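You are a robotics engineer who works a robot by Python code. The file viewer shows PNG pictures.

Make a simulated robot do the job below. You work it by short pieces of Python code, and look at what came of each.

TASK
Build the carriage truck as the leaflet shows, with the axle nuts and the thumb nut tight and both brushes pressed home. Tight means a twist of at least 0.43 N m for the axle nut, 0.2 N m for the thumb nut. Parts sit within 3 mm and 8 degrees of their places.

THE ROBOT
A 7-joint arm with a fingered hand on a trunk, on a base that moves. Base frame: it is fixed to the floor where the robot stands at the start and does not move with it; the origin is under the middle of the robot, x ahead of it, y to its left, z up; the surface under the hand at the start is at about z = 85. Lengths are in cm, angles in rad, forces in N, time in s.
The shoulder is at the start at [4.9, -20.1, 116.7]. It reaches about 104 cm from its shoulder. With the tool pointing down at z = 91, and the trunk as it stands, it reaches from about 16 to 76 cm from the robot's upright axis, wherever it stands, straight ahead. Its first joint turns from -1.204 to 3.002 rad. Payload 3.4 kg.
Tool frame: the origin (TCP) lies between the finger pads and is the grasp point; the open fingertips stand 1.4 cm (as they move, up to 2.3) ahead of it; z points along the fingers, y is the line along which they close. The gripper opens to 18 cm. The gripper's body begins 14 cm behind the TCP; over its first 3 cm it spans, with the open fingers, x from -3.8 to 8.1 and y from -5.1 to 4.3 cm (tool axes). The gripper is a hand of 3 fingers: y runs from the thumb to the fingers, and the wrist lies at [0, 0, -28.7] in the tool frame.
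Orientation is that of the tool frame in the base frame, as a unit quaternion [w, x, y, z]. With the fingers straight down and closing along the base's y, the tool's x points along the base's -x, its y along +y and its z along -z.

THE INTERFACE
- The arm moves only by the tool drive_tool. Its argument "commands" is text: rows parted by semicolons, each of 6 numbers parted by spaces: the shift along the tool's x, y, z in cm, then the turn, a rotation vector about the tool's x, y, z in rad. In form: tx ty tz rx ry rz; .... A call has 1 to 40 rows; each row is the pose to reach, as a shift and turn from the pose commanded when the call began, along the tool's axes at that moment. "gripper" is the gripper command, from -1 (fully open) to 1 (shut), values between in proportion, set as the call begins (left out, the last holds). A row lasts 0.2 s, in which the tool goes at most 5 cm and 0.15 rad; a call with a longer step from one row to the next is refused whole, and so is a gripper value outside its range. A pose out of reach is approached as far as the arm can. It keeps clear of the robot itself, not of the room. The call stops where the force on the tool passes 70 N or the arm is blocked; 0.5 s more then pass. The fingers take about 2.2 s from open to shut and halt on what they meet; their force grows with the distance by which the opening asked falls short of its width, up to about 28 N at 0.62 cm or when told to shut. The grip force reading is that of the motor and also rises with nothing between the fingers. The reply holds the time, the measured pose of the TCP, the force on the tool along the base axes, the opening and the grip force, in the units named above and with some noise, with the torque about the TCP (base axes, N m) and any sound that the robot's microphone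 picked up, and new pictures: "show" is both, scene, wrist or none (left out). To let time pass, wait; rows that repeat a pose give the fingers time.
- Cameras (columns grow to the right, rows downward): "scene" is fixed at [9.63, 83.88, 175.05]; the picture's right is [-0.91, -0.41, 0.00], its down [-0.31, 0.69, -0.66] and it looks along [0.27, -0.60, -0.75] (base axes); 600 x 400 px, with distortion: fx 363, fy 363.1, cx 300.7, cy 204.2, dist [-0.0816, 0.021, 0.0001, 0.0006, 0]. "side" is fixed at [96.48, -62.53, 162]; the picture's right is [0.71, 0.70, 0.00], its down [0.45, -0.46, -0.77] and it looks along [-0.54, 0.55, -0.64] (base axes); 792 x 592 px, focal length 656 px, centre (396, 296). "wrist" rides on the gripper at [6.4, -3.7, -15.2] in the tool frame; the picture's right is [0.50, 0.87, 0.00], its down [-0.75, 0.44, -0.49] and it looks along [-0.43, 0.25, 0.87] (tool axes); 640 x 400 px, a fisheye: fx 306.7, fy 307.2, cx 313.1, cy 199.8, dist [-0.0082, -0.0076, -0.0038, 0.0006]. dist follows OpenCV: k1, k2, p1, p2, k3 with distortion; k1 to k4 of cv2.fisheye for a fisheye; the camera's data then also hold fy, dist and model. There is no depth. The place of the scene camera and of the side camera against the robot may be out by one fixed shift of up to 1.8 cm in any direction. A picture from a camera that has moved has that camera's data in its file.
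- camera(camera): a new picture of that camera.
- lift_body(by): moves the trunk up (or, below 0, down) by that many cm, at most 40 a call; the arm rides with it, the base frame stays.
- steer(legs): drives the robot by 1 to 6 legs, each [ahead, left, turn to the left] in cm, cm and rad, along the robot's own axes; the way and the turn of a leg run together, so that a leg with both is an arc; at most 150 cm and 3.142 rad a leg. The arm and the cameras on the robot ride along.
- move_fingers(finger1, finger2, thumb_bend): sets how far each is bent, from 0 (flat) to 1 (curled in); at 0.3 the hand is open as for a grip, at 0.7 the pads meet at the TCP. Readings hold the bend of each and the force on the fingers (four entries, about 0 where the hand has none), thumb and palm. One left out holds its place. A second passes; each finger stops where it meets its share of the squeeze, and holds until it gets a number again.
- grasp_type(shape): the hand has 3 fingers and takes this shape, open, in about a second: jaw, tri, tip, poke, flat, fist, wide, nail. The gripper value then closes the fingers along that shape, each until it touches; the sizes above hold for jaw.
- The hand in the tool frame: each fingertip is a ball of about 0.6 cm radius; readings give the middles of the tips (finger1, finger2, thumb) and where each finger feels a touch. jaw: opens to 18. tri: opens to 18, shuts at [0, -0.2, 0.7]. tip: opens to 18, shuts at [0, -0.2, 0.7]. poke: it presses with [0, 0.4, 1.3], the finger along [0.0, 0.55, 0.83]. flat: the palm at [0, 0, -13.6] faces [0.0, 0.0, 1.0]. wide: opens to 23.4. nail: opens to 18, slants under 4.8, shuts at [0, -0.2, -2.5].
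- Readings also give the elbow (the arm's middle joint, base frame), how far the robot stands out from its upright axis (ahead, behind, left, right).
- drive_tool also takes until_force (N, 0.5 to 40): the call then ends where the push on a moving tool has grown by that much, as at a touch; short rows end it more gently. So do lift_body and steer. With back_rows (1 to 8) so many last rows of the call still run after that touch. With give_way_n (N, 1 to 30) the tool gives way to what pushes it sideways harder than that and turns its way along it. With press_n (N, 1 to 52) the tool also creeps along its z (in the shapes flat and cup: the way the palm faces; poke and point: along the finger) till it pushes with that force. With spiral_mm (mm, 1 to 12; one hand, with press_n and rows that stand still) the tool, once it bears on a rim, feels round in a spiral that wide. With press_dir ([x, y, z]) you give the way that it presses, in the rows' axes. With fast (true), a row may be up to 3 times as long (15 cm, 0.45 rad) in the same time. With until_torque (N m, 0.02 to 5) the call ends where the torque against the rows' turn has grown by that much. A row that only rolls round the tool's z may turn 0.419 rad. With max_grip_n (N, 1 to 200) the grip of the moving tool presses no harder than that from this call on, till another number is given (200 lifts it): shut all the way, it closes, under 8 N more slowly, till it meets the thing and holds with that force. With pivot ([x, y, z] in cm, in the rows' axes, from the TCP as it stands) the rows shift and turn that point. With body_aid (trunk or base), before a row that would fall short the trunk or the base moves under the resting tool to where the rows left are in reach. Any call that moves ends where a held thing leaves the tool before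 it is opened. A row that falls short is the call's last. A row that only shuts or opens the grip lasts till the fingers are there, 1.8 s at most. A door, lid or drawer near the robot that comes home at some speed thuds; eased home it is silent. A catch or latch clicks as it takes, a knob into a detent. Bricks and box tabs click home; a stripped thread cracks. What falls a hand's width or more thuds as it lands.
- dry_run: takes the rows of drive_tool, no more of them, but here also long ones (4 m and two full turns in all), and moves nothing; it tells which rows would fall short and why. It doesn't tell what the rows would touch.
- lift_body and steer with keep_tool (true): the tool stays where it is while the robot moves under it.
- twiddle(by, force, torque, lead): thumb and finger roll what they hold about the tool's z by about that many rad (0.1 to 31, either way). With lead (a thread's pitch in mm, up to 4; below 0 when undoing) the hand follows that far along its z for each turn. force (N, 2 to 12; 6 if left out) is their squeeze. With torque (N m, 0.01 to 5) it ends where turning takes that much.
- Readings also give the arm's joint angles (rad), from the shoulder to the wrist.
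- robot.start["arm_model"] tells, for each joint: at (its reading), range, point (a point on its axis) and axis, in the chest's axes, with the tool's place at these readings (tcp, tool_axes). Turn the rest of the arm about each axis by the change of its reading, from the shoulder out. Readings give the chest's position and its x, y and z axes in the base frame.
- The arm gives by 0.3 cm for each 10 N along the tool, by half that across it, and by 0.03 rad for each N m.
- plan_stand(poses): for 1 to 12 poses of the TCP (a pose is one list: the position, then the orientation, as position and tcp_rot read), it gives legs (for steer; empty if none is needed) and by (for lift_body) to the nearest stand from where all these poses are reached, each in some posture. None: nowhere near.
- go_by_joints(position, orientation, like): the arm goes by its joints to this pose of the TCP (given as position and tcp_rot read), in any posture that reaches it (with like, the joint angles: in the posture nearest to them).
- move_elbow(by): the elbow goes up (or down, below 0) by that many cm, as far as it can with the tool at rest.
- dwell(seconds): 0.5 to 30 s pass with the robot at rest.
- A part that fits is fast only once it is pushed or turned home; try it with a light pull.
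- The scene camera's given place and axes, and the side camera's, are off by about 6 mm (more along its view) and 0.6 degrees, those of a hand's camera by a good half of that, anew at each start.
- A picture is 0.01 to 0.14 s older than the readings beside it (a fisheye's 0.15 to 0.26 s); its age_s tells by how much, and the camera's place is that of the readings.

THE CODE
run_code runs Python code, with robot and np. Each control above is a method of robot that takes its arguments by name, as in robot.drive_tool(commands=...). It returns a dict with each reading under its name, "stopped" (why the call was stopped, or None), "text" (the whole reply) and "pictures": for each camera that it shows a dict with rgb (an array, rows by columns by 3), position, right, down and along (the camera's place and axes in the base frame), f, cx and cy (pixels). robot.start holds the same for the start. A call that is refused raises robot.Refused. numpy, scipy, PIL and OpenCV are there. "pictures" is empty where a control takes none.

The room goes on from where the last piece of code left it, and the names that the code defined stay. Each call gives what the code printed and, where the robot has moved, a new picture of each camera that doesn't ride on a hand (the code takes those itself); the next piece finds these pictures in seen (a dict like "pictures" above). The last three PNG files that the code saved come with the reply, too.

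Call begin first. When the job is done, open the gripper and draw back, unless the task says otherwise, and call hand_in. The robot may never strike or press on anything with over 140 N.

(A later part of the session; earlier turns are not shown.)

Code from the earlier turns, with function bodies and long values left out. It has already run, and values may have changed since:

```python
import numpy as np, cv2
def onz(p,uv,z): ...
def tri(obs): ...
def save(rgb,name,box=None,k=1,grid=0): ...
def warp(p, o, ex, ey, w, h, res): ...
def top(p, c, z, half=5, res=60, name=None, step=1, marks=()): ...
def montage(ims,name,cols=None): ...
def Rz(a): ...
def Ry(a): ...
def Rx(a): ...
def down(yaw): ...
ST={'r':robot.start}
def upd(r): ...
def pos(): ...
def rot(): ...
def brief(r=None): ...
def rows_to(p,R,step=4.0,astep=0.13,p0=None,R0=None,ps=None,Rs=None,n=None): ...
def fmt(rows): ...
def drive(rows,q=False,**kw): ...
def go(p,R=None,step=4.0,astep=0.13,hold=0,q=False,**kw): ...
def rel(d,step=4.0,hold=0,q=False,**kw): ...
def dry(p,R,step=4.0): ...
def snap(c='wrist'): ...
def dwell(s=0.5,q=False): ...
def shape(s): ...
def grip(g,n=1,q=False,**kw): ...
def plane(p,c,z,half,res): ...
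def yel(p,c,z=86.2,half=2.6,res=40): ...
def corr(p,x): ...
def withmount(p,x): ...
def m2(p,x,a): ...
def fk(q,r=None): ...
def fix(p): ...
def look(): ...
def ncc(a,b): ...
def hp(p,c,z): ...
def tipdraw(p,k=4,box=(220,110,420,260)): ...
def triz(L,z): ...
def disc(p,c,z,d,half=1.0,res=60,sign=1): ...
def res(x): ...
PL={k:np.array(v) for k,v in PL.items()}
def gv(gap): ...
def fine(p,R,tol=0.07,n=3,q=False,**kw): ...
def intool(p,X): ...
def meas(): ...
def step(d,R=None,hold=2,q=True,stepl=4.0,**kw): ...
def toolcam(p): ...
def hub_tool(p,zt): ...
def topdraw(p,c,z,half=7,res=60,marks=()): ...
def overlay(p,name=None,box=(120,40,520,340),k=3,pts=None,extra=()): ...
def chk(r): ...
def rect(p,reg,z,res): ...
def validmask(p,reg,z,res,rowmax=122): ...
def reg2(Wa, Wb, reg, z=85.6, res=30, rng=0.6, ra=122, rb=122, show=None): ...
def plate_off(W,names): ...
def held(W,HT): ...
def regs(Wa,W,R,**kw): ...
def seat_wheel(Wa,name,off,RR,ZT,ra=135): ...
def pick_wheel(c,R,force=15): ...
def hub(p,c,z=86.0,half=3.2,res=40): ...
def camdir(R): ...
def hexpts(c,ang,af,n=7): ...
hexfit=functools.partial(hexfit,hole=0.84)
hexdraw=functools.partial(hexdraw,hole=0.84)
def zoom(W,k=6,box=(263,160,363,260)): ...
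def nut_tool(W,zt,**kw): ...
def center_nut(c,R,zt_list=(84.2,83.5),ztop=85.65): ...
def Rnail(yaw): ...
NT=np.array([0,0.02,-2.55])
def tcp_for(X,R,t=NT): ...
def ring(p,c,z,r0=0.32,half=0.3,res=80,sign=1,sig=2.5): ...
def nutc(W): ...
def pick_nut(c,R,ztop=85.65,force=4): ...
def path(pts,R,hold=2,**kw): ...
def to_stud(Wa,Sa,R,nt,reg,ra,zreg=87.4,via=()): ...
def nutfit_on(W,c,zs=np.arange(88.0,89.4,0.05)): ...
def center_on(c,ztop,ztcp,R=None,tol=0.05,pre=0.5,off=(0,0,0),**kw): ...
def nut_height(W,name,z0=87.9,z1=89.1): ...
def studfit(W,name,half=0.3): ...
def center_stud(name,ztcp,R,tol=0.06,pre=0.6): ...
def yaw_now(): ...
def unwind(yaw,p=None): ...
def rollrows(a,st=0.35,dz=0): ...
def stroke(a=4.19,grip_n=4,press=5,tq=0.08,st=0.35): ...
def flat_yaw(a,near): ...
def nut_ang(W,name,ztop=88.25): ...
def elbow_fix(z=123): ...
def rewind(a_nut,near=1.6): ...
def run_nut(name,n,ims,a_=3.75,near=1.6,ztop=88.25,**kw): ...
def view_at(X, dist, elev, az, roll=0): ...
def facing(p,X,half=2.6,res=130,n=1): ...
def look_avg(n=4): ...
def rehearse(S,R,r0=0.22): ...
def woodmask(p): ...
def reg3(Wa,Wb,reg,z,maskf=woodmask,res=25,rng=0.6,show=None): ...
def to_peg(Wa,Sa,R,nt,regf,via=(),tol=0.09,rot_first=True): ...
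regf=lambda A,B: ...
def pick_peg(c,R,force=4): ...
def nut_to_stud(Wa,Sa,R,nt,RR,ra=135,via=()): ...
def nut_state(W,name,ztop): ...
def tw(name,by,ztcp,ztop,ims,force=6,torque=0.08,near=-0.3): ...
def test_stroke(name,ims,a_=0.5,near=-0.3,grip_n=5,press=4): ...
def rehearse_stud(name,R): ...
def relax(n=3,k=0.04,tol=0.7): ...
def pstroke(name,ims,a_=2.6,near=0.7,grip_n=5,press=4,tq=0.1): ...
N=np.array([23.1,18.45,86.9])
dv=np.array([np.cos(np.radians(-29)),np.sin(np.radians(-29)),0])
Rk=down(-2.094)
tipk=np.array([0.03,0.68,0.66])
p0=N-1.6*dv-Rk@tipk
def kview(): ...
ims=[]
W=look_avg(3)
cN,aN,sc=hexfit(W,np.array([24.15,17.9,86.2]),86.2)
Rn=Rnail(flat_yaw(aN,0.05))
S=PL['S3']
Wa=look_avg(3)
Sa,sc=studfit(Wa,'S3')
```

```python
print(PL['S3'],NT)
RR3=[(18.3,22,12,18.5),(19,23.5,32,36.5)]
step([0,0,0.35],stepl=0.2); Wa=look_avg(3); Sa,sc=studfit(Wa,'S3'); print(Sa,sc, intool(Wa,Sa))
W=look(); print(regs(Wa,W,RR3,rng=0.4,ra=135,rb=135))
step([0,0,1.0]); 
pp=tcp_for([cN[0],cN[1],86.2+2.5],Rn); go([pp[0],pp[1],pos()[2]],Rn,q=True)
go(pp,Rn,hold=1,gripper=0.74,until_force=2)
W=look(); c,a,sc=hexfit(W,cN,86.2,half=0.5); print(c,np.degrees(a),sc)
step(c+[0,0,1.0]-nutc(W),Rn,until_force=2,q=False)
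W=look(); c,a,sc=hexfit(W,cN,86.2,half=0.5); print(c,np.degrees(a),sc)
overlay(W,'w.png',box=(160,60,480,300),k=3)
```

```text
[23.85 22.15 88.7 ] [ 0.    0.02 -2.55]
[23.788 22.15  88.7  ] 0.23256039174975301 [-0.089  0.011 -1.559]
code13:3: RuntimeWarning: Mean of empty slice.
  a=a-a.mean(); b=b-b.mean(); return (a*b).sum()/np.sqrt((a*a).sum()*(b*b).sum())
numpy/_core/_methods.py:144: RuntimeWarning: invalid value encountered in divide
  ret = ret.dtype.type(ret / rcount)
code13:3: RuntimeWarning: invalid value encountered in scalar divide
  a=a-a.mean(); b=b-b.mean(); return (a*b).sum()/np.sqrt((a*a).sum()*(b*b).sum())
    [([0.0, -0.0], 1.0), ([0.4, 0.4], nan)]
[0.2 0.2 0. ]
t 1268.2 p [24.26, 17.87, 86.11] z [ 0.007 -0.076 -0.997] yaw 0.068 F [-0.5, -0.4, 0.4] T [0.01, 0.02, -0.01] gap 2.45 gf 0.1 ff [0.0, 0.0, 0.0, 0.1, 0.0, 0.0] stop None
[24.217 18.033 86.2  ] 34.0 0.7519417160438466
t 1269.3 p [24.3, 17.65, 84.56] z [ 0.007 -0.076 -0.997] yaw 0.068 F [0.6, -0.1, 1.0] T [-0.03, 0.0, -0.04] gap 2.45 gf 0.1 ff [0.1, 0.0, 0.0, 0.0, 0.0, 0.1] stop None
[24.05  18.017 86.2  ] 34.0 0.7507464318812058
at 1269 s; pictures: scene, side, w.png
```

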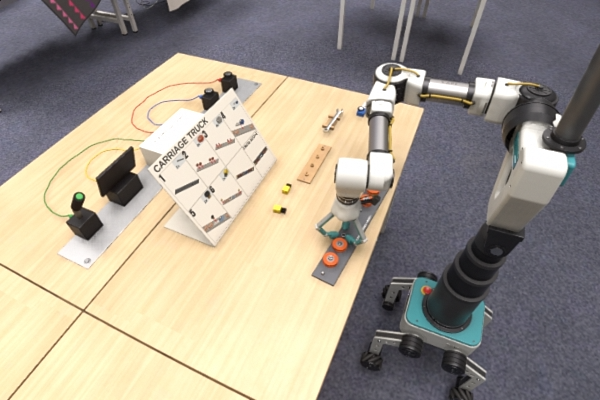

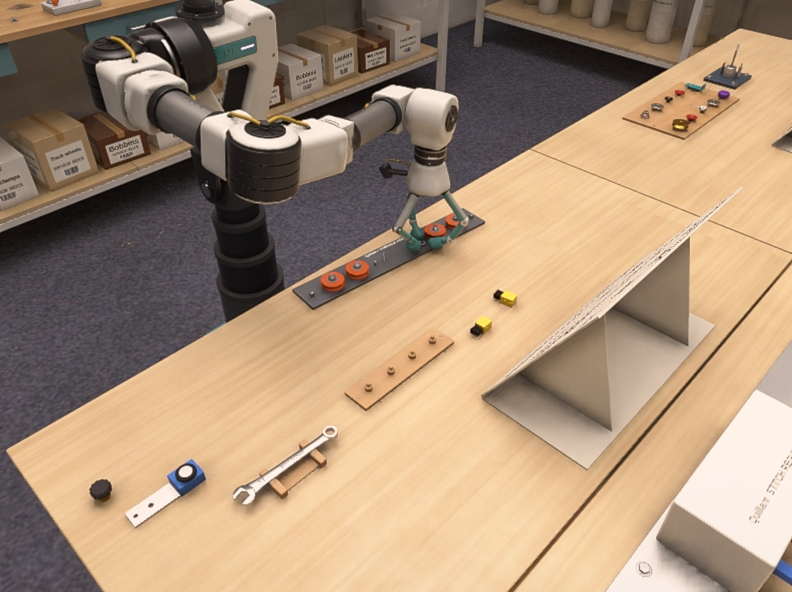

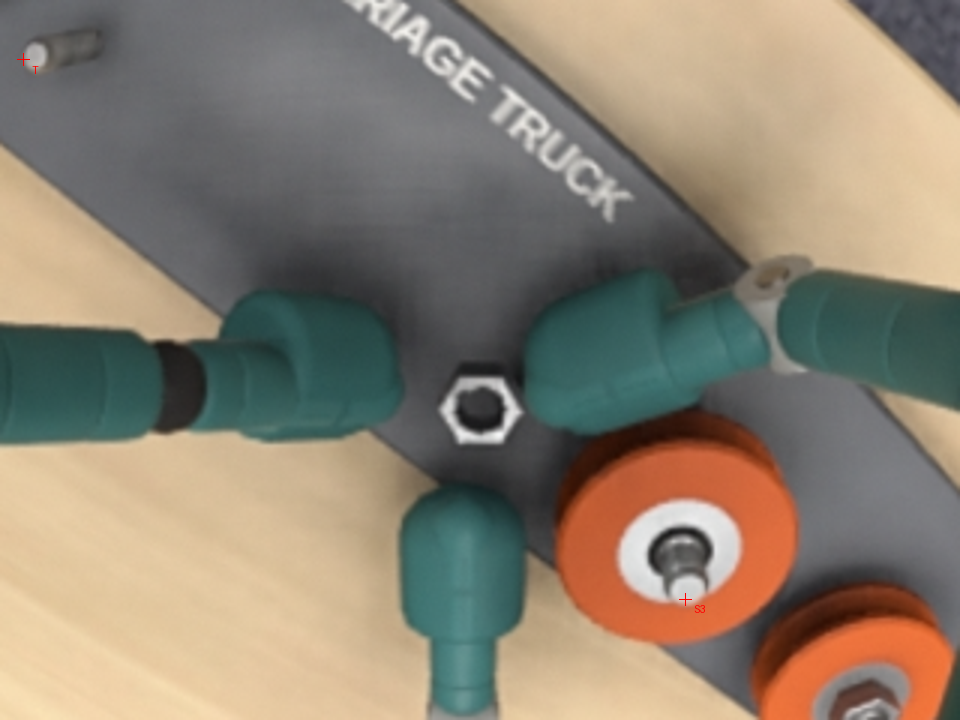

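```python
print(regs(Wa,Wa,[(19,23.5,32,36.5)],rng=0.4,ra=220,rb=220))
def pick_nut2(c,R,ztop,force=3):
    W=look(); c,a,sc=hexfit(W,c,ztop,half=0.5)
    step(c+[0,0,0.35]-nutc(W),R,until_force=2)
    for it in range(4):
        W=look(); c,a,sc=hexfit(W,c,ztop); e=c-nutc(W); print(' nut',e,round(np.degrees(a)),round(sc,2))
        if np.hypot(*e[:2])<0.07: break
        e[2]=0; step(e)
    grip(0.79,q=True)
    r=step([0,0,-0.7],stepl=0.1,until_force=2,q=False)
    r=drive([np.zeros(6)]*4,press_n=3,q=True); print(r['finger forces'],r.get('touch'))
    r=drive([np.zeros(6)]*4,gripper=1,max_grip_n=force,press_n=3,q=True)
    r=drive([np.zeros(6)]*4,press_n=5); print(r['fingertips'],r.get('touch'))
    W=look(); c,a,sc=hexfit(W,c,ztop); print(' held at',intool(W,c),round(np.degrees(a)),sc)
    return W,intool(W,c)
W,nt=pick_nut2(c,Rn,86.2,force=3)
ims=[zoom(W,4,(263,160,363,260))]
ff=ST['r']['finger forces']
if ST['r']['finger_gap']>0.8 and np.hypot(*nt[:2])<0.3:
    p0=pos(); hi=tcp_for(Sa+[0,0,1.4],Rn,nt); lo=tcp_for(Sa+[0,0,1.0],Rn,nt)
    r=path([(p0+[0,0,0.8],0.8),([p0[0],p0[1],hi[2]],1.2),(hi,1.5),(lo,0.3)],Rn)
    for it in range(3):
        W=look(); d1,s1=reg2(Wa,W,RR3[0],rng=0.4,ra=135,rb=135); d2,s2=reg2(Wa,W,RR3[1],rng=0.4,ra=220,rb=220)
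        dd=(d1+d2)/2 if s2==s2 else d1
        e=Sa+dd-(W['TP']+W['TR']@nt); print('err',e,d1,s1,d2,s2,ST['r']['finger_gap'])
        if np.hypot(*e[:2])<0.07 or ST['r']['finger_gap']<0.7: break
        e[2]=0; step(e*0.9,hold=1)
    ims.append(zoom(W,4,(263,160,363,260)))
    if ST['r']['finger_gap']>0.7:
        r=step([0,0,-1.1],stepl=0.15,until_force=1.5,q=False)
        W=look(); ims.append(zoom(W,4,(263,160,363,260))); print('nut top',W['TP']+W['TR']@nt,r.get('touch'))
montage(ims,'m.png')
```

```text
[([-0.006, 0.001], 1.0)]
[-0.006  0.001  0.   ]
 nut [ 0.001  0.043 -0.471] 34 0.76
t 1272.8 p [24.06, 17.91, 84.0] z [ 0.009 -0.076 -0.997] yaw 0.078 F [0.1, -0.3, 0.9] T [0.01, -0.01, -0.02] gap 1.87 gf 0.2 ff [0.6, 0.6, 0.1, 0.0, 0.1, 0.0] stop stopped in row 6: the force on the tool changed by as much as was asked; the commanded pose now lies on the row's line, as far along as the tool got
[0.9, 1.9, 0.0, 0.0, 0.0, 0.0] [[1.21, 0.93, -1.93], [-1.09, 0.79, -1.86], None]
t 1276.3 p [23.9, 18.0, 83.85] z [ 0.005 -0.076 -0.997] yaw 0.074 F [-1.5, -0.3, 4.6] T [0.01, 0.0, -0.02] gap 1.1 gf 2.7 ff [4.6, 3.9, 0.0, 0.0, 3.9, 0.0] stop None
[[1.02, 0.55, -2.63], [-1.07, 0.57, -2.61], [0.01, -0.92, -2.47]] [[0.97, 0.65, -2.31], [-0.86, 0.63, -2.31], [-0.04, -0.68, -2.33]]
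 held at [-0.131  0.144 -2.367] 32 0.617173983089761
t 1278.7 p [23.74, 21.78, 87.22] z [ 0.005 -0.074 -0.997] yaw 0.07 F [-0.2, -0.2, 0.1] T [-0.01, 0.01, 0.02] gap 1.1 gf 3.1 ff [2.3, 2.3, 0.1, 0.0, 2.0, 0.1] stop None
err [-0.142  0.089 -0.91 ] [-0.007 -0.092  0.   ] 0.9790311455726624 [-0.151  0.083  0.   ] 0.9898338317871094 1.1
err [-0.07   0.043 -0.86 ] [-0.128  0.048  0.   ] 0.9823218584060669 [-0.233  0.254  0.   ] 0.9896396994590759 1.07
err [-0.002 -0.327 -0.841] [ 0.04  -0.019  0.   ] 0.9709030985832214 [-0.137 -0.094  0.   ] 0.932414710521698 1.03
t 1283.0 p [23.51, 21.64, 86.67] z [ 0.005 -0.074 -0.997] yaw 0.07 F [-0.1, -0.4, 0.5] T [-0.03, -0.04, 0.0] gap 1.03 gf 2.9 ff [2.1, 2.0, 0.1, 0.0, 2.0, 0.1] stop stopped in row 7: the force on the tool changed by as much as was asked; the commanded pose now lies on the row's line, as far along as the tool got
nut top [23.619 21.979 89.   ] [[0.63, 0.26, -2.51], [-0.53, 0.34, -2.39], [0.01, -0.58, -2.44]]
at 1283 s; pictures: scene, side, m.png
```

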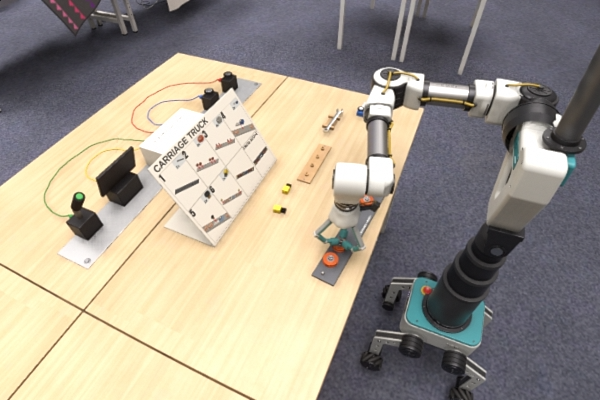

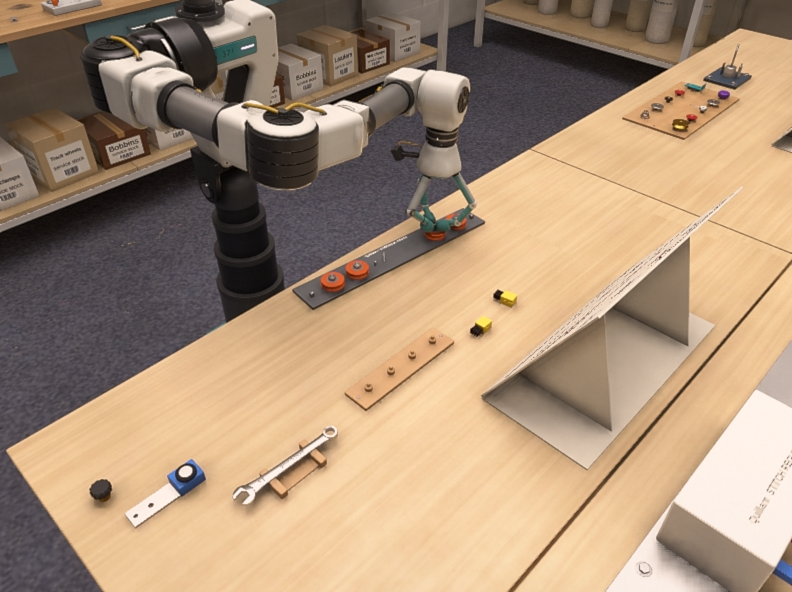

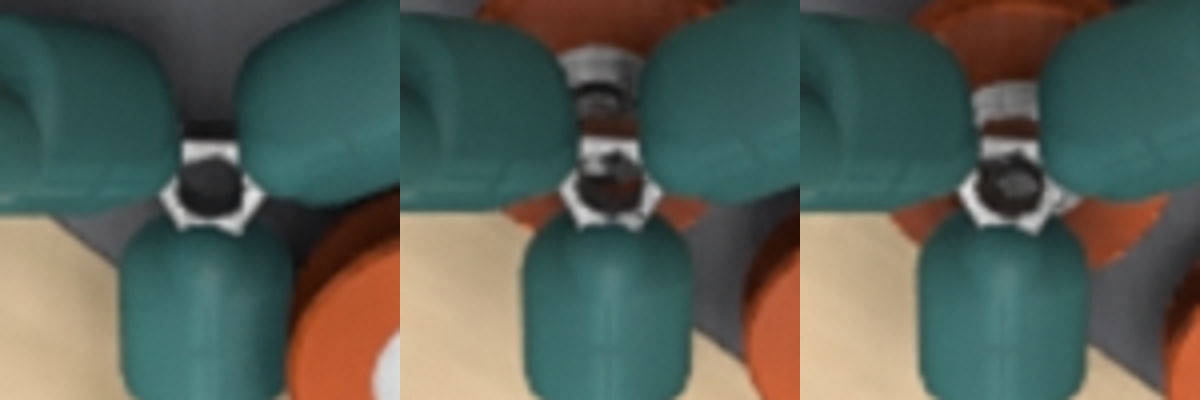

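```python
ims=[]
W=look(); ims.append(zoom(W,6,(283,170,353,240)))
r=drive([np.zeros(6)]*5,press_n=2.5,q=False); print(r.get('touch'))
W=look(); ims.append(zoom(W,6,(283,170,353,240))); print('nut top',W['TP']+W['TR']@nt)
d1,s1=reg2(Wa,W,RR3[0],rng=0.4,ra=135,rb=135); d2,s2=reg2(Wa,W,RR3[1],rng=0.4,ra=220,rb=220); print(d1,d2,Sa+(d1+d2)/2)
montage(ims,'m.png')
```

```text
t 1284.2 p [23.63, 21.57, 86.61] z [ 0.005 -0.074 -0.997] yaw 0.07 F [0.4, -0.3, 2.6] T [0.01, -0.02, -0.03] gap 1.02 gf 2.9 ff [2.5, 3.7, 0.0, 0.0, 2.4, 0.1] stop None
[[0.68, 0.23, -2.39], [-0.59, 0.45, -2.19], [0.04, -0.58, -2.45]]
nut top [23.682 21.924 88.959]
[ 0.018 -0.053  0.   ] [0.4 0.4 0. ] [23.996 22.324 88.7  ]
at 1284 s; pictures: scene, side, m.png
```

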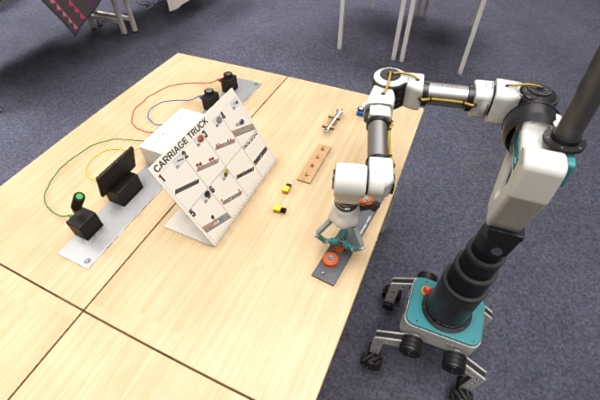

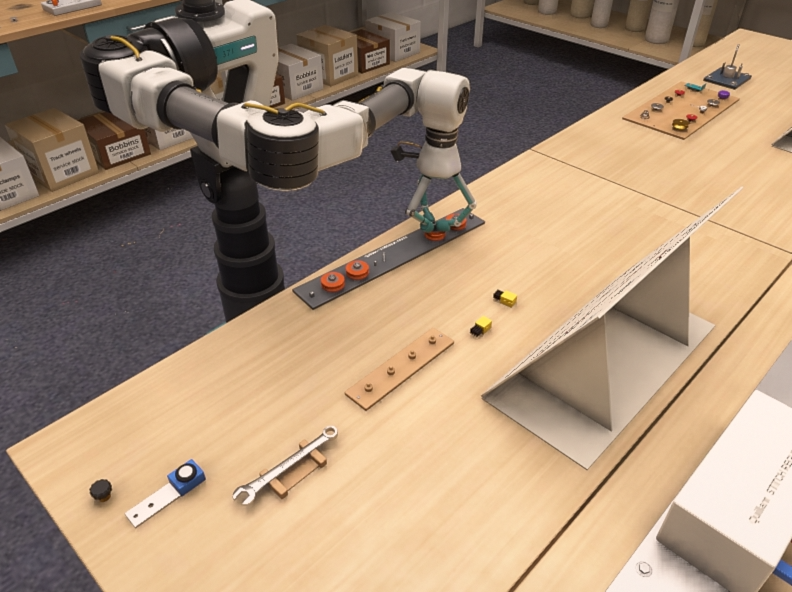

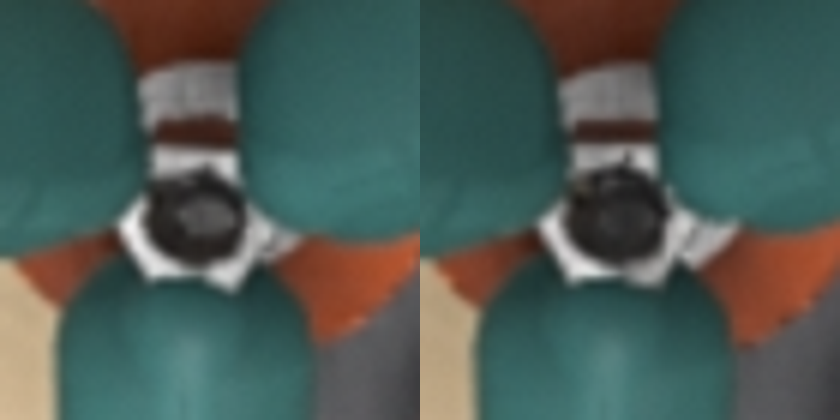

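```python
W=look_avg(3)
c=W['TP']+W['TR']@nt
mk=[(Sa[0],Sa[1],2.2),(Sa[0],Sa[1],1.15)]
ims=[top(Wa,Sa,87.45,half=2.8,res=90,marks=mk),top(W,Sa,87.45,half=2.8,res=90,marks=mk)]
for z in (88.8,89.3):
    X,a,sc=hexfit(W,c,z,half=0.5); print(z,X,np.degrees(a),sc,intool(W,X))
    ims.append(top(W,Sa,z,half=1.4,res=180,marks=[(Sa[0],Sa[1],0.31),(X[0],X[1],0.42)]))
montage(ims,'m.png',2)
print(reg2(Wa,W,(22,27,25,31),z=87.4,rng=0.5,ra=220,rb=220), reg2(Wa,W,RR3[0],rng=0.5,ra=135,rb=135))
```

```text
88.8 [23.715 21.924 88.8  ] 29.999999999999996 0.5555899265460096 [-0.164  0.153 -2.208]
89.3 [23.482 21.807 89.3  ] 29.999999999999996 0.5817608381832238 [ 0.076  0.017 -2.7  ]
(array([0.5, 0.5, 0. ]), nan) (array([ 0.019, -0.054,  0.   ]), 0.9313263297080994)
at 1284 s; pictures: m.png
```

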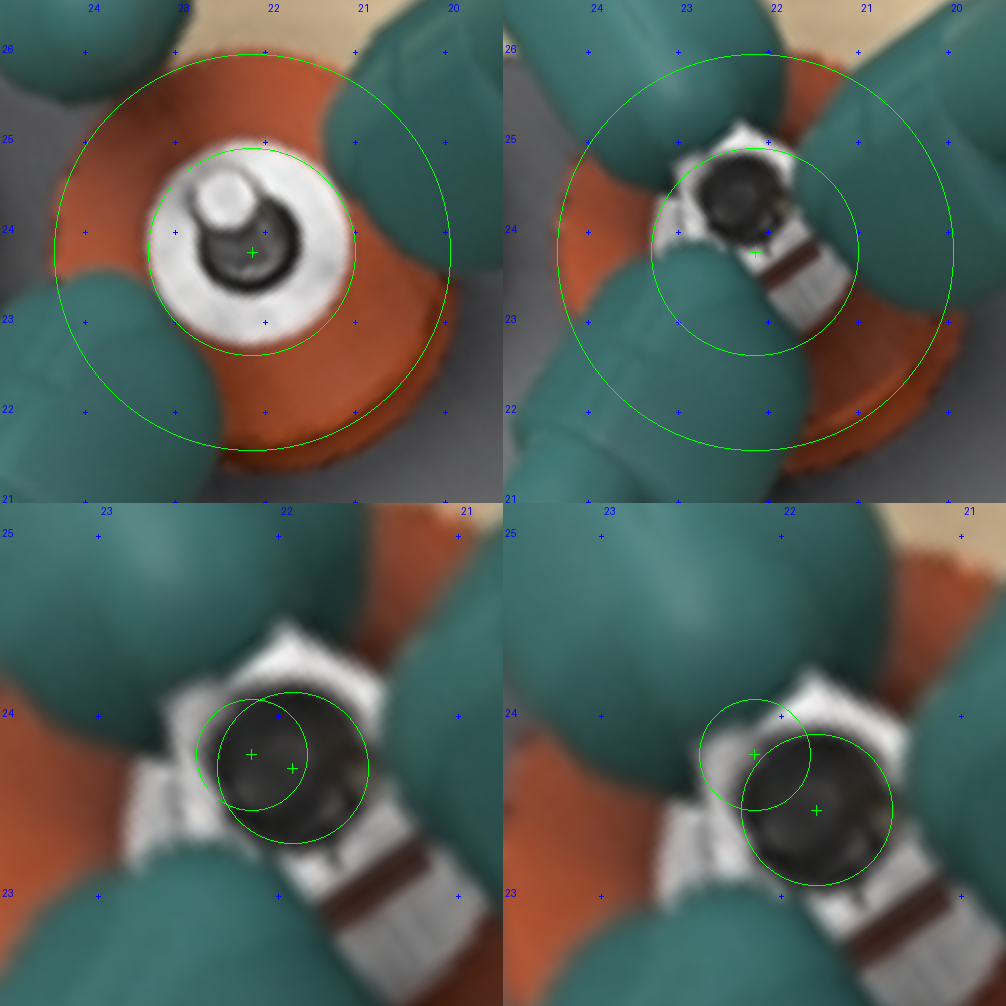

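```python
ims=[]
step([0,0,0.35],stepl=0.2,hold=0); step([0.2,0.25,0],hold=2)
def nerr():
    W=look(); d1,s1=reg2(Wa,W,RR3[0],rng=0.5,ra=135,rb=135)
    n2,a,sc=nut_tool(W,-2.5,angs=np.radians([24,27,30,33,36])); X=W['TP']+W['TR']@n2
    e=Sa+d1-X; print('err',e,n2,round(sc,2),d1,round(s1,2),ST['r']['finger_gap']); return W,e
for it in range(2):
    W,e=nerr()
    if np.hypot(*e[:2])<0.08: break
    e[2]=0; step(e*0.8,hold=1)
ims.append(zoom(W,6,(283,170,353,240)))
r=step([0,0,-1.0],stepl=0.12,until_force=2,q=False)
W,e=nerr(); ims.append(zoom(W,6,(283,170,353,240)))
montage(ims,'m.png')
```

```text
err [ 0.024  0.056 -0.685] [-0.017  0.067 -2.5  ] 0.57 [-0.015 -0.04   0.   ] 0.95 0.96
t 1287.4 p [23.75, 21.73, 86.52] z [ 0.005 -0.074 -0.997] yaw 0.07 F [1.1, 0.1, 0.5] T [0.01, -0.01, 0.0] gap 0.99 gf 2.7 ff [2.0, 3.1, 0.0, 0.0, 2.1, 0.0] stop stopped in row 6: the force on the tool changed by as much as was asked; the commanded pose now lies on the row's line, as far along as the tool got
err [-0.017 -0.016 -0.29 ] [-0.083  0.083 -2.5  ] 0.53 [-0.053 -0.093  0.   ] 0.94 0.99
at 1287 s; pictures: scene, side, m.png
```

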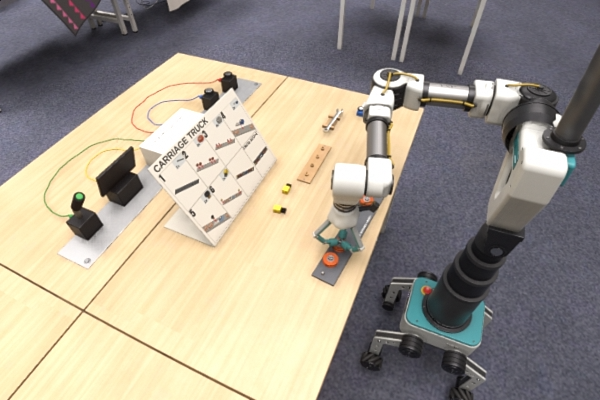

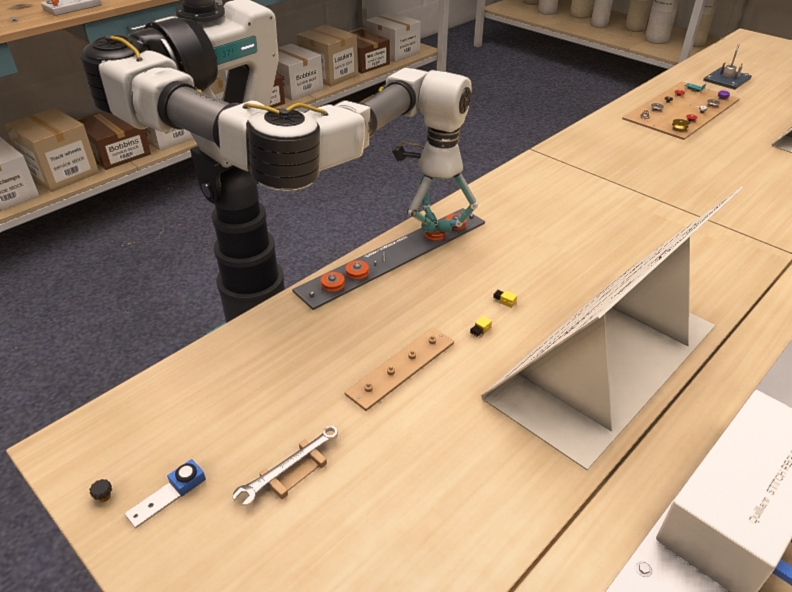

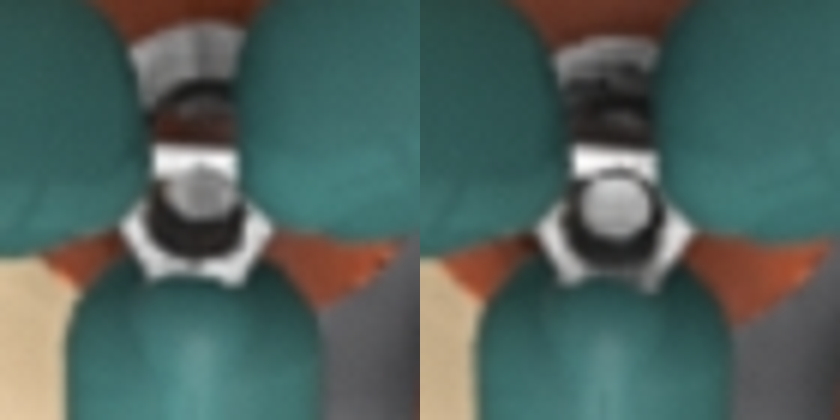

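```python
ims=[]
grip(0.72,q=True); step([0,0,0.9],stepl=0.3)
W=look_avg(3); c,z,a,X=nut_state(W,'S3',88.8); print(c,z,np.degrees(a),X); ims.append(hexdraw(W,X,a,half=1.5,res=140)); ims.append(zoom(W,6,(283,150,353,220)))
montage(ims,'m.png')
```

```text
[23.975 22.062 88.7  ] 88.84426302129238 32.0 [23.992 22.079 88.8  ]
at 1290 s; pictures: scene, side, m.png
```

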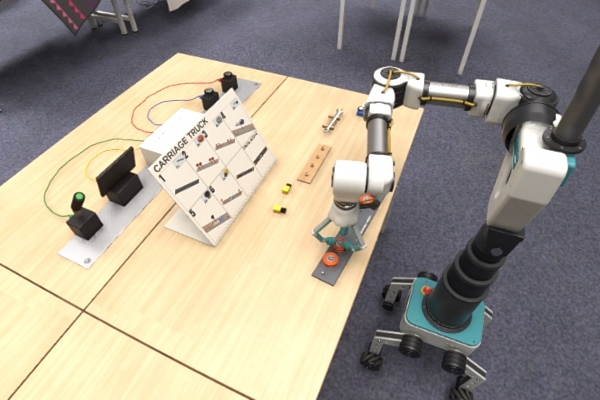

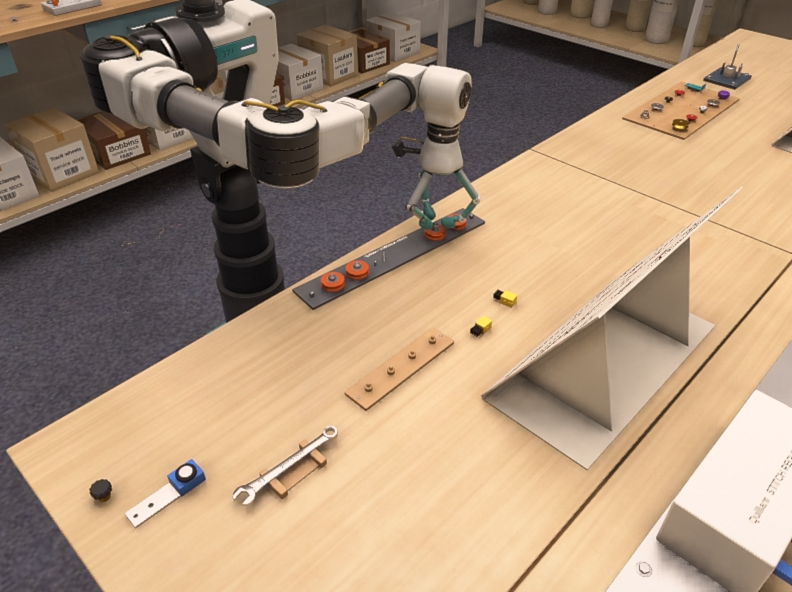

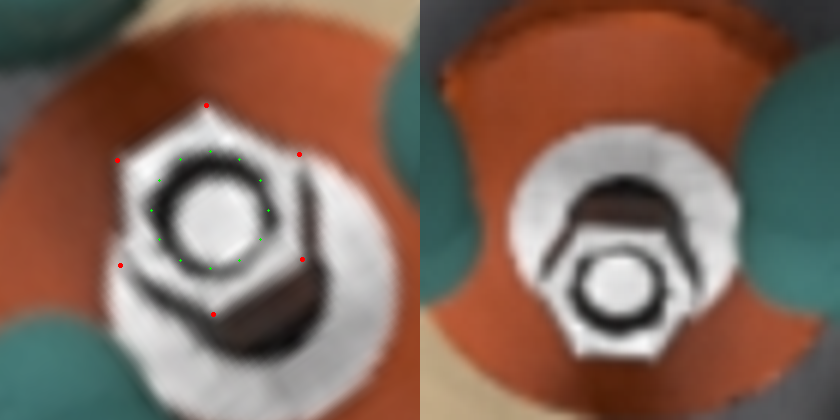

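```python
step([0,0,8]); go(pos(),down(0.07),q=True); shape('tip'); grip(0.70,q=True)
go(PL['S3']+[0,0,3],down(0.07),hold=1,q=True)
def wstroke(name,ztop,ims,a_=2.6,near=0.7,grip_n=5,press=2.5,tq=0.1,dz=0.4):
    grip(0.72,q=True); elbow_fix(124)
    W=look(); c,z,a,X=nut_state(W,name,ztop); yw=rewind(a,near)
    W,c=center_stud(name,ztop+dz,down(yw),pre=0.6 if pos()[2]>ztop+1.5 else 0); W=look_avg(2); c,z0,a0,X=nut_state(W,name,ztop); y0=yaw_now()
    r=drive([np.zeros(6)]*6,gripper=1,max_grip_n=grip_n); f0=r['finger forces']; print(r.get('touch'))
    r=drive(rollrows(a_,0.2),press_n=press,until_torque=tq); dy=(y0-yaw_now())%(2*np.pi); print(r.get('touch'))
    grip(0.70,q=True); step([0,0,0.3])
    W=look_avg(2); c,z,a,X=nut_state(W,name,ztop); ims.append(hexdraw(W,X,a,half=1.5,res=140))
    lag=(np.degrees(a-a0+dy)+30)%60-30
    print('== angle',round(np.degrees(a0)),round(np.degrees(a)),'turned',round(np.degrees(dy)),'lag',round(lag),'top',round(z0,2),round(z,2),f0)
    return r
ims=[]
r=wstroke('S3',88.8,ims,a_=3.14,near=1.1)
montage(ims,'m.png')
```

```text
t 1292.5 p [23.57, 21.79, 95.59] z [ 0.004  0.002 -1.   ] yaw 0.068 F [-0.4, -0.2, 1.0] T [0.02, 0.0, -0.01] gap 17.75 gf 0.0 ff [0.1, 0.1, 0.1, 0.1, 0.0, 0.0] stop None
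 centre [-0.007  0.043 -0.047] 0.3
t 1302.7 p [23.87, 22.04, 89.3] z [-0.    -0.007 -1.   ] yaw 1.079 F [-0.2, 0.4, 0.3] T [0.02, -0.01, 0.01] gap 0.99 gf 4.7 ff [4.9, 4.6, 0.1, 0.1, 3.8, 0.0] stop None
[[0.52, 0.21, 0.78], [-0.66, 0.27, 0.8], [0.08, -0.6, 0.68]]
t 1306.5 p [23.9, 22.09, 89.09] z [ 0.004 -0.002 -1.   ] yaw -2.062 F [-1.2, 1.6, 2.0] T [0.05, 0.01, -0.01] gap 1.03 gf 5.1 ff [6.1, 4.5, 0.0, 0.1, 5.5, 0.0] stop None
[[0.58, 0.18, 0.81], [-0.46, 0.35, 0.7], [0.05, -0.65, 0.68]]
== angle 34 36 turned 180 lag 2 top 88.76 88.69 [4.9, 4.6, 0.1, 0.1, 3.8, 0.0]
at 1309 s; pictures: scene, side, m.png
```

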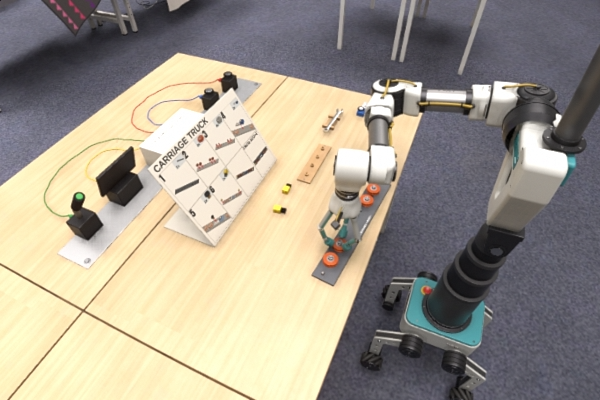

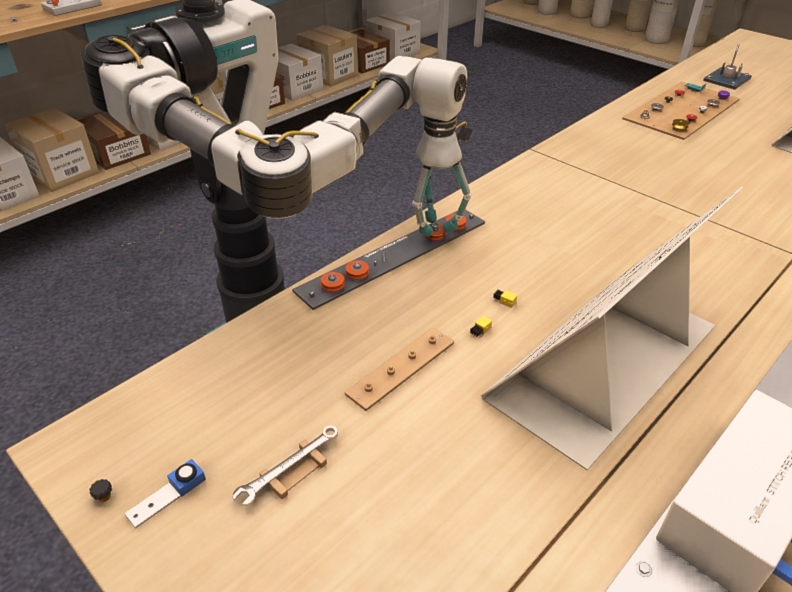

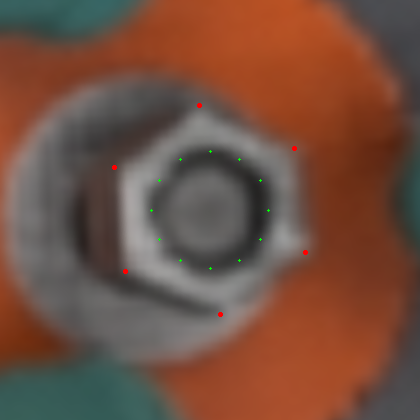

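```python
ims=[]
for zt in (88.7,88.63,88.55):
    r=wstroke('S3',zt,ims,a_=4.19,near=2.0,dz=0.45)
    if r['stopped']: break
montage(ims,'m.png')
```

```text
centre [ 0.066 -0.038  0.029] 0.31
 centre [ 0.018 -0.021  0.039] 0.32
t 1317.0 p [23.91, 22.23, 89.05] z [ 0.004  0.003 -1.   ] yaw 2.238 F [0.9, 0.4, 0.0] T [-0.02, -0.02, 0.0] gap 1.1 gf 5.1 ff [4.0, 4.1, 0.1, 0.1, 4.6, 0.0] stop None
[[0.62, 0.27, 0.64], [-0.52, 0.34, 0.67], [0.02, -0.59, 0.75]]
t 1321.9 p [23.9, 22.22, 89.0] z [ 0.003  0.002 -1.   ] yaw -1.951 F [-1.9, -1.2, 2.8] T [-0.02, 0.03, 0.03] gap 1.08 gf 5.2 ff [3.8, 4.8, 0.0, 0.1, 6.3, 0.1] stop None
[[0.61, 0.21, 0.56], [-0.53, 0.3, 0.64], [0.02, -0.7, 0.72]]
== angle 38 38 turned 240 lag 0 top 88.78 88.71 [4.0, 4.1, 0.1, 0.1, 4.6, 0.0]
 centre [ 0.033 -0.071  0.068] 0.32
 centre [0.021 0.045 0.055] 0.32
t 1332.2 p [23.87, 22.06, 89.04] z [-0.001  0.003 -1.   ] yaw 2.271 F [0.2, 1.1, 0.9] T [0.02, 0.04, 0.0] gap 0.79 gf 4.6 ff [4.3, 6.1, 0.0, 0.1, 6.1, 0.1] stop None
[[0.51, 0.3, 0.74], [-0.61, 0.42, 0.79], [-0.05, -0.68, 0.73]]
t 1337.1 p [23.82, 22.21, 89.06] z [-0.002 -0.004 -1.   ] yaw -1.923 F [1.0, 0.8, 2.3] T [-0.01, -0.01, 0.02] gap 0.93 gf 4.8 ff [6.1, 9.0, 0.1, 0.1, 7.0, 0.1] stop None
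[[0.61, 0.43, 0.74], [-0.67, 0.43, 1.05], [0.03, -0.76, 0.79]]
== angle 38 46 turned 240 lag 8 top 88.71 88.66 [4.3, 6.1, 0.0, 0.1, 6.1, 0.1]
 centre [0.074 0.004 0.074] 0.3
 centre [ 0.02  -0.01   0.059] 0.31
t 1345.9 p [23.79, 22.06, 88.96] z [-0.    -0.006 -1.   ] yaw 2.377 F [-0.5, -0.2, -0.4] T [0.01, -0.03, 0.0] gap 2.89 gf 4.7 ff [4.4, 4.5, 0.0, 0.0, 4.3, 0.0] stop None
[[1.77, 1.13, 1.46], [-1.8, 1.05, 1.4], [0.0, -2.11, 1.36]]
t 1350.8 p [23.84, 22.12, 88.8] z [ 0.003 -0.    -1.   ] yaw -1.812 F [-0.8, -0.3, 2.3] T [0.02, 0.05, -0.02] gap 2.93 gf 5.1 ff [5.6, 4.8, 0.0, 0.0, 5.2, 0.0] stop None
[[1.77, 1.13, 1.42], [-1.86, 1.14, 1.43], [0.04, -2.11, 1.31]]
== angle 46 44 turned 240 lag -2 top 88.66 88.66 [4.4, 4.5, 0.0, 0.0, 4.3, 0.0]
at 1352 s; pictures: scene, side, m.png
```

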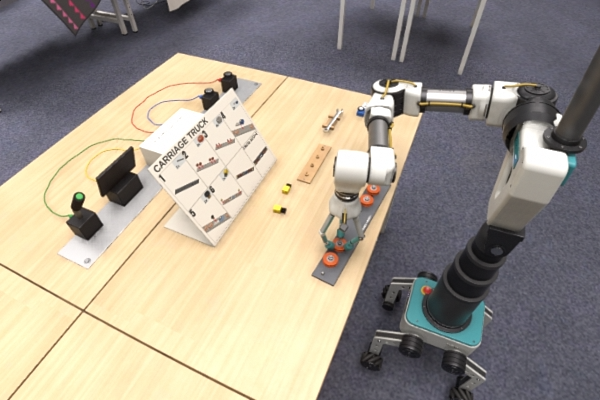

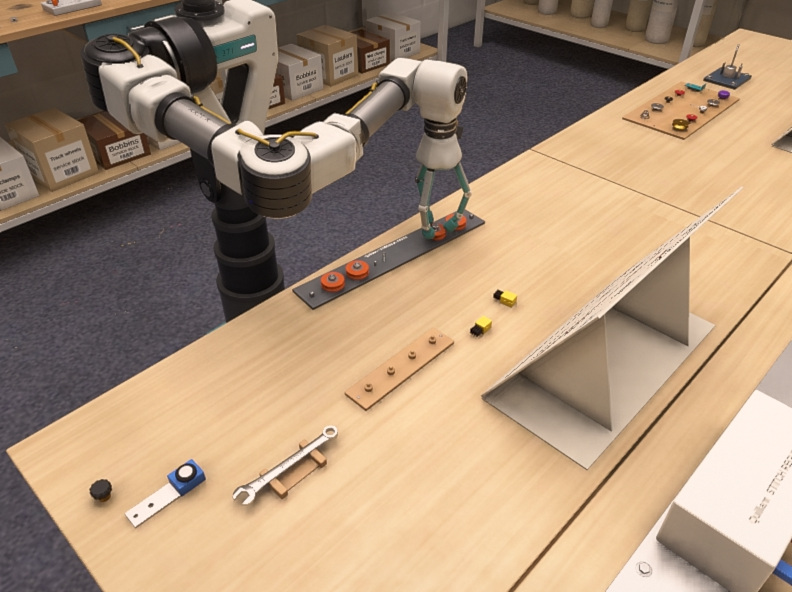

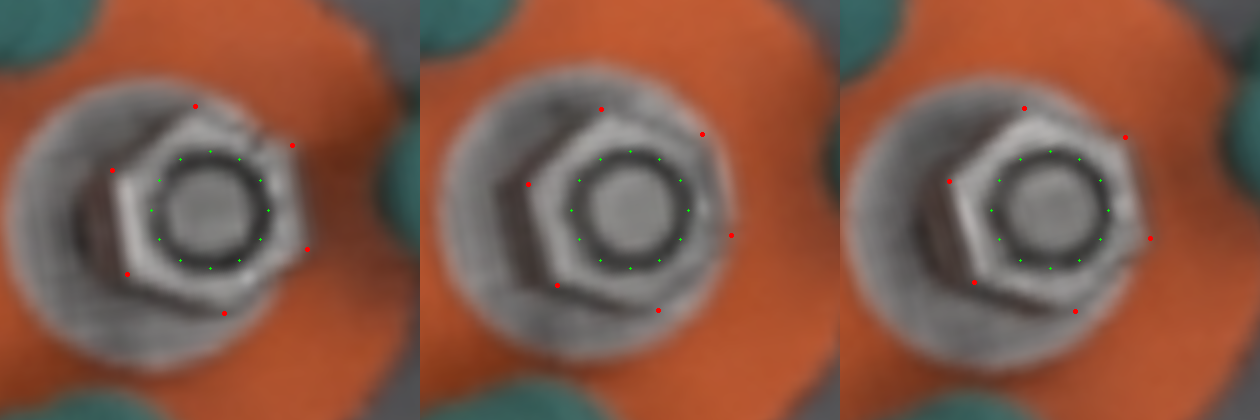

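```python
ims=[]
step([0,0,0.3])
r=tw('S3',8,89.2,88.62,ims)
montage(ims,'m.png')
```

```text
centre [-0.066  0.016 -0.074] 0.31
 centre [0.024 0.025 0.046] 0.3
rolled 7.994 4 None [23.76, 22.2, 89.1] [23.27, -14.22, 112.22] None strokes: 4
== top 88.69 -> 88.55 angle 42 10 lag 6
at 1389 s; pictures: scene, side, m.png
```

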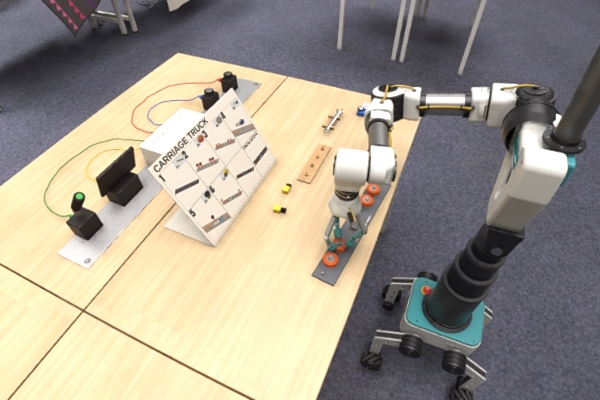

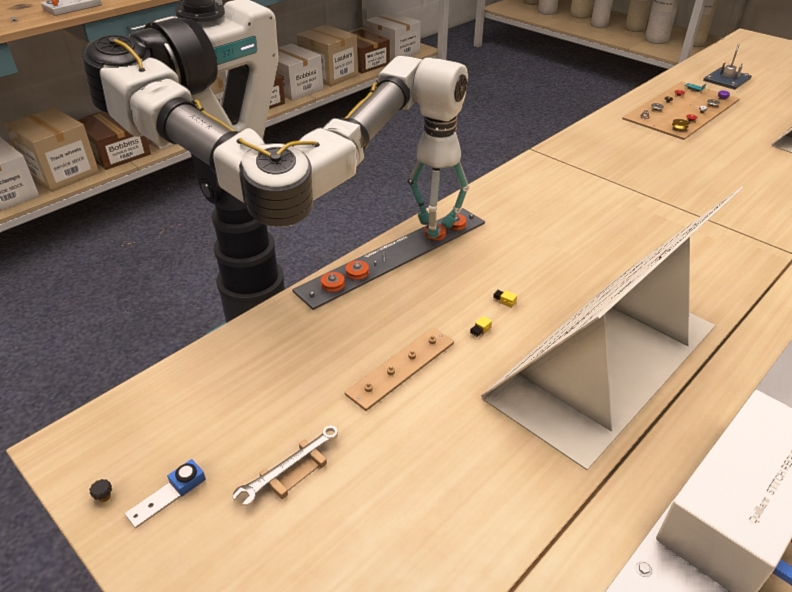

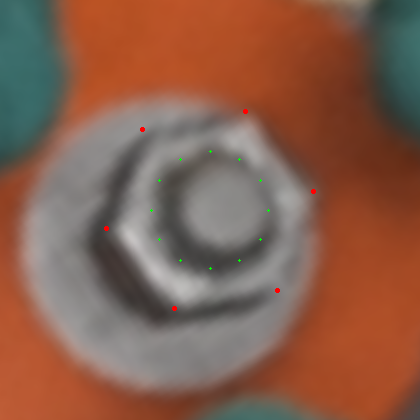

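```python
ims=[]
step([0,0,0.3])
for i in range(5):
    ok=pstroke('S3',ims,a_=3.9,near=1.7)
    if not ok: break
montage(ims,'m.png',3)
```

```text
centre [-0.041  0.013 -0.092] 0.27
t 1404.6 p [23.87, 22.23, 88.84] z [ 0.004  0.    -1.   ] yaw -2.115 F [-0.8, 0.3, 2.7] T [0.04, 0.07, 0.01] gap 0.84 gf 5.3 ff [7.2, 4.3, 0.0, 0.1, 9.8, 0.0] stop None
== angle 8 32 turned 223 lag 7 top 88.56 [4.2, 3.7, 0.0, 0.0, 4.6, 0.0]
 centre [ 0.035 -0.06  -0.03 ] 0.23
 centre [-0.012 -0.027  0.058] 0.24
t 1421.6 p [23.73, 22.2, 88.92] z [ 0.002  0.001 -1.   ] yaw -2.226 F [-1.1, 2.7, 2.8] T [0.02, -0.01, 0.01] gap 1.18 gf 4.7 ff [6.3, 4.4, 0.1, 0.0, 4.4, 0.0] stop None
== angle 32 58 turned 223 lag 9 top 87.94 [4.1, 4.4, 0.0, 0.1, 3.4, 0.0]
 centre [-0.07  -0.041 -0.039] 0.21
 centre [ 0.024  0.086 -0.178] 0.21
 centre [ 0.027 -0.064  0.005] 0.23
 centre [ 0.025 -0.062  0.009] 0.23
t 1442.5 p [23.37, 22.16, 88.86] z [-0.01   0.002 -1.   ] yaw -1.724 F [-2.5, -0.2, 2.5] T [0.0, 0.01, -0.02] gap 0.57 gf 5.4 ff [0.1, 3.6, 0.0, 0.0, 0.0, 0.1] stop stopped in row 19: the held thing left the tool; the commanded pose is now the measured one
== angle 0 56 turned 188 lag 4 top 88.49 [6.6, 4.1, 0.0, 0.0, 5.0, 0.0]
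at 1445 s; pictures: scene, side, m.png
```

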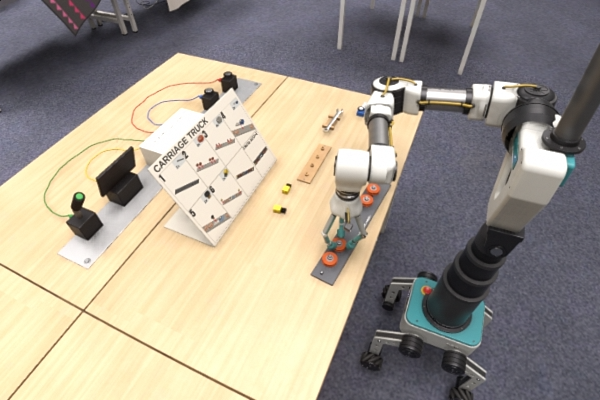

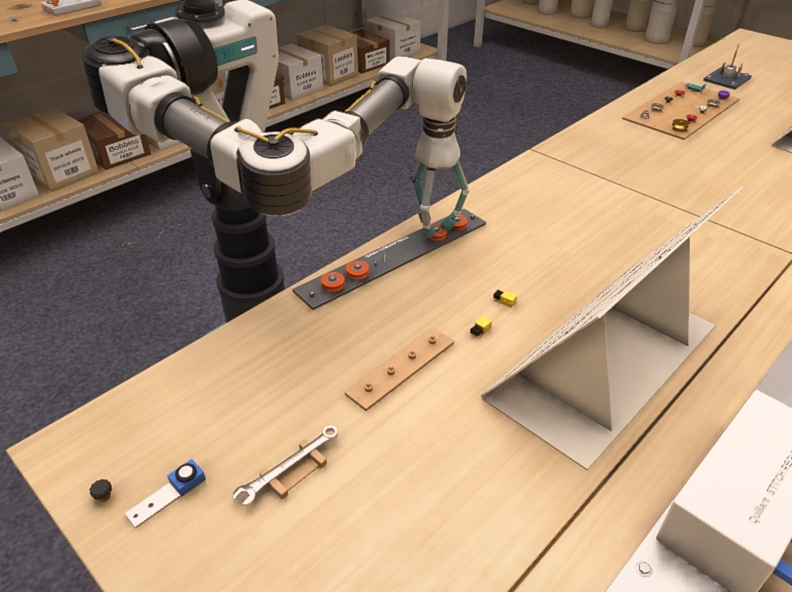

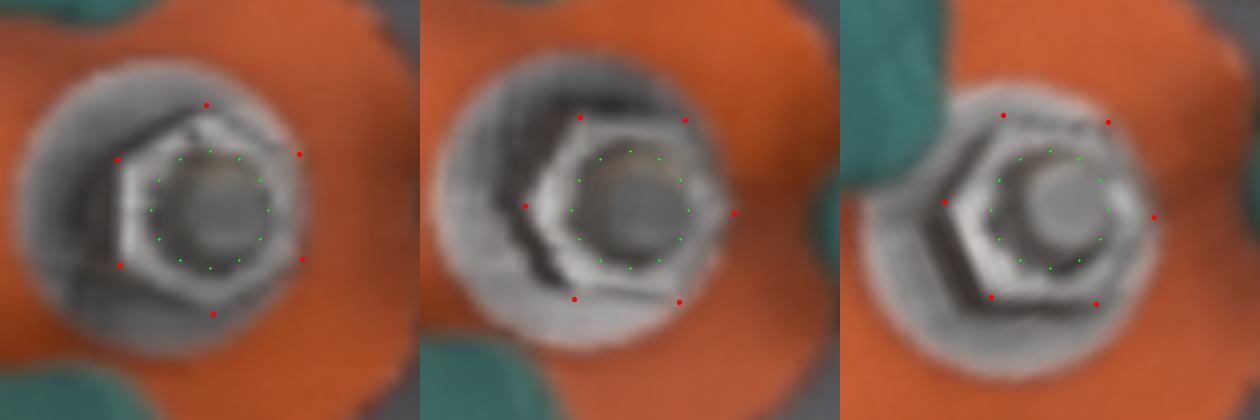

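```python
step([0,0,3]); unwind(-0.63); elbow_fix(124)
go(PL['S3']+[0,1,6],down(-0.63),hold=2,q=True,gripper=0.3)
W=look_avg(3)
overlay(W,'w.png',box=(60,0,580,330),k=2)
for n in ('S3','S4'):
    print(n,studfit(W,n,half=0.8),PL[n])
top(W,[23,23],88.7,half=12,res=40,name='t.png',marks=[(PL[n][0],PL[n][1],0.31) for n in ('S3','S4')])
```

```text
t 1448.4 p [23.52, 22.01, 92.21] z [-0.004  0.001 -1.   ] yaw -0.63 F [0.3, 0.4, -0.7] T [0.0, 0.03, 0.03] gap 2.74 gf 0.1 ff [0.1, 0.0, 0.0, 0.0, 0.1, 0.0] stop None
[1.56, 0.009, -1.484, 1.869, 1.524, -1.676, 0.922] [23.85, -14.47, 117.62]
S3 (array([23.938, 22.175, 88.7  ]), 0.20203139913204396) [23.85 22.15 88.7 ]
S4 (array([23.652, 28.632, 88.7  ]), 0.09272489568502533) [24.44 27.92 88.7 ]
at 1451 s; pictures: scene, side, w.png, t.png
```

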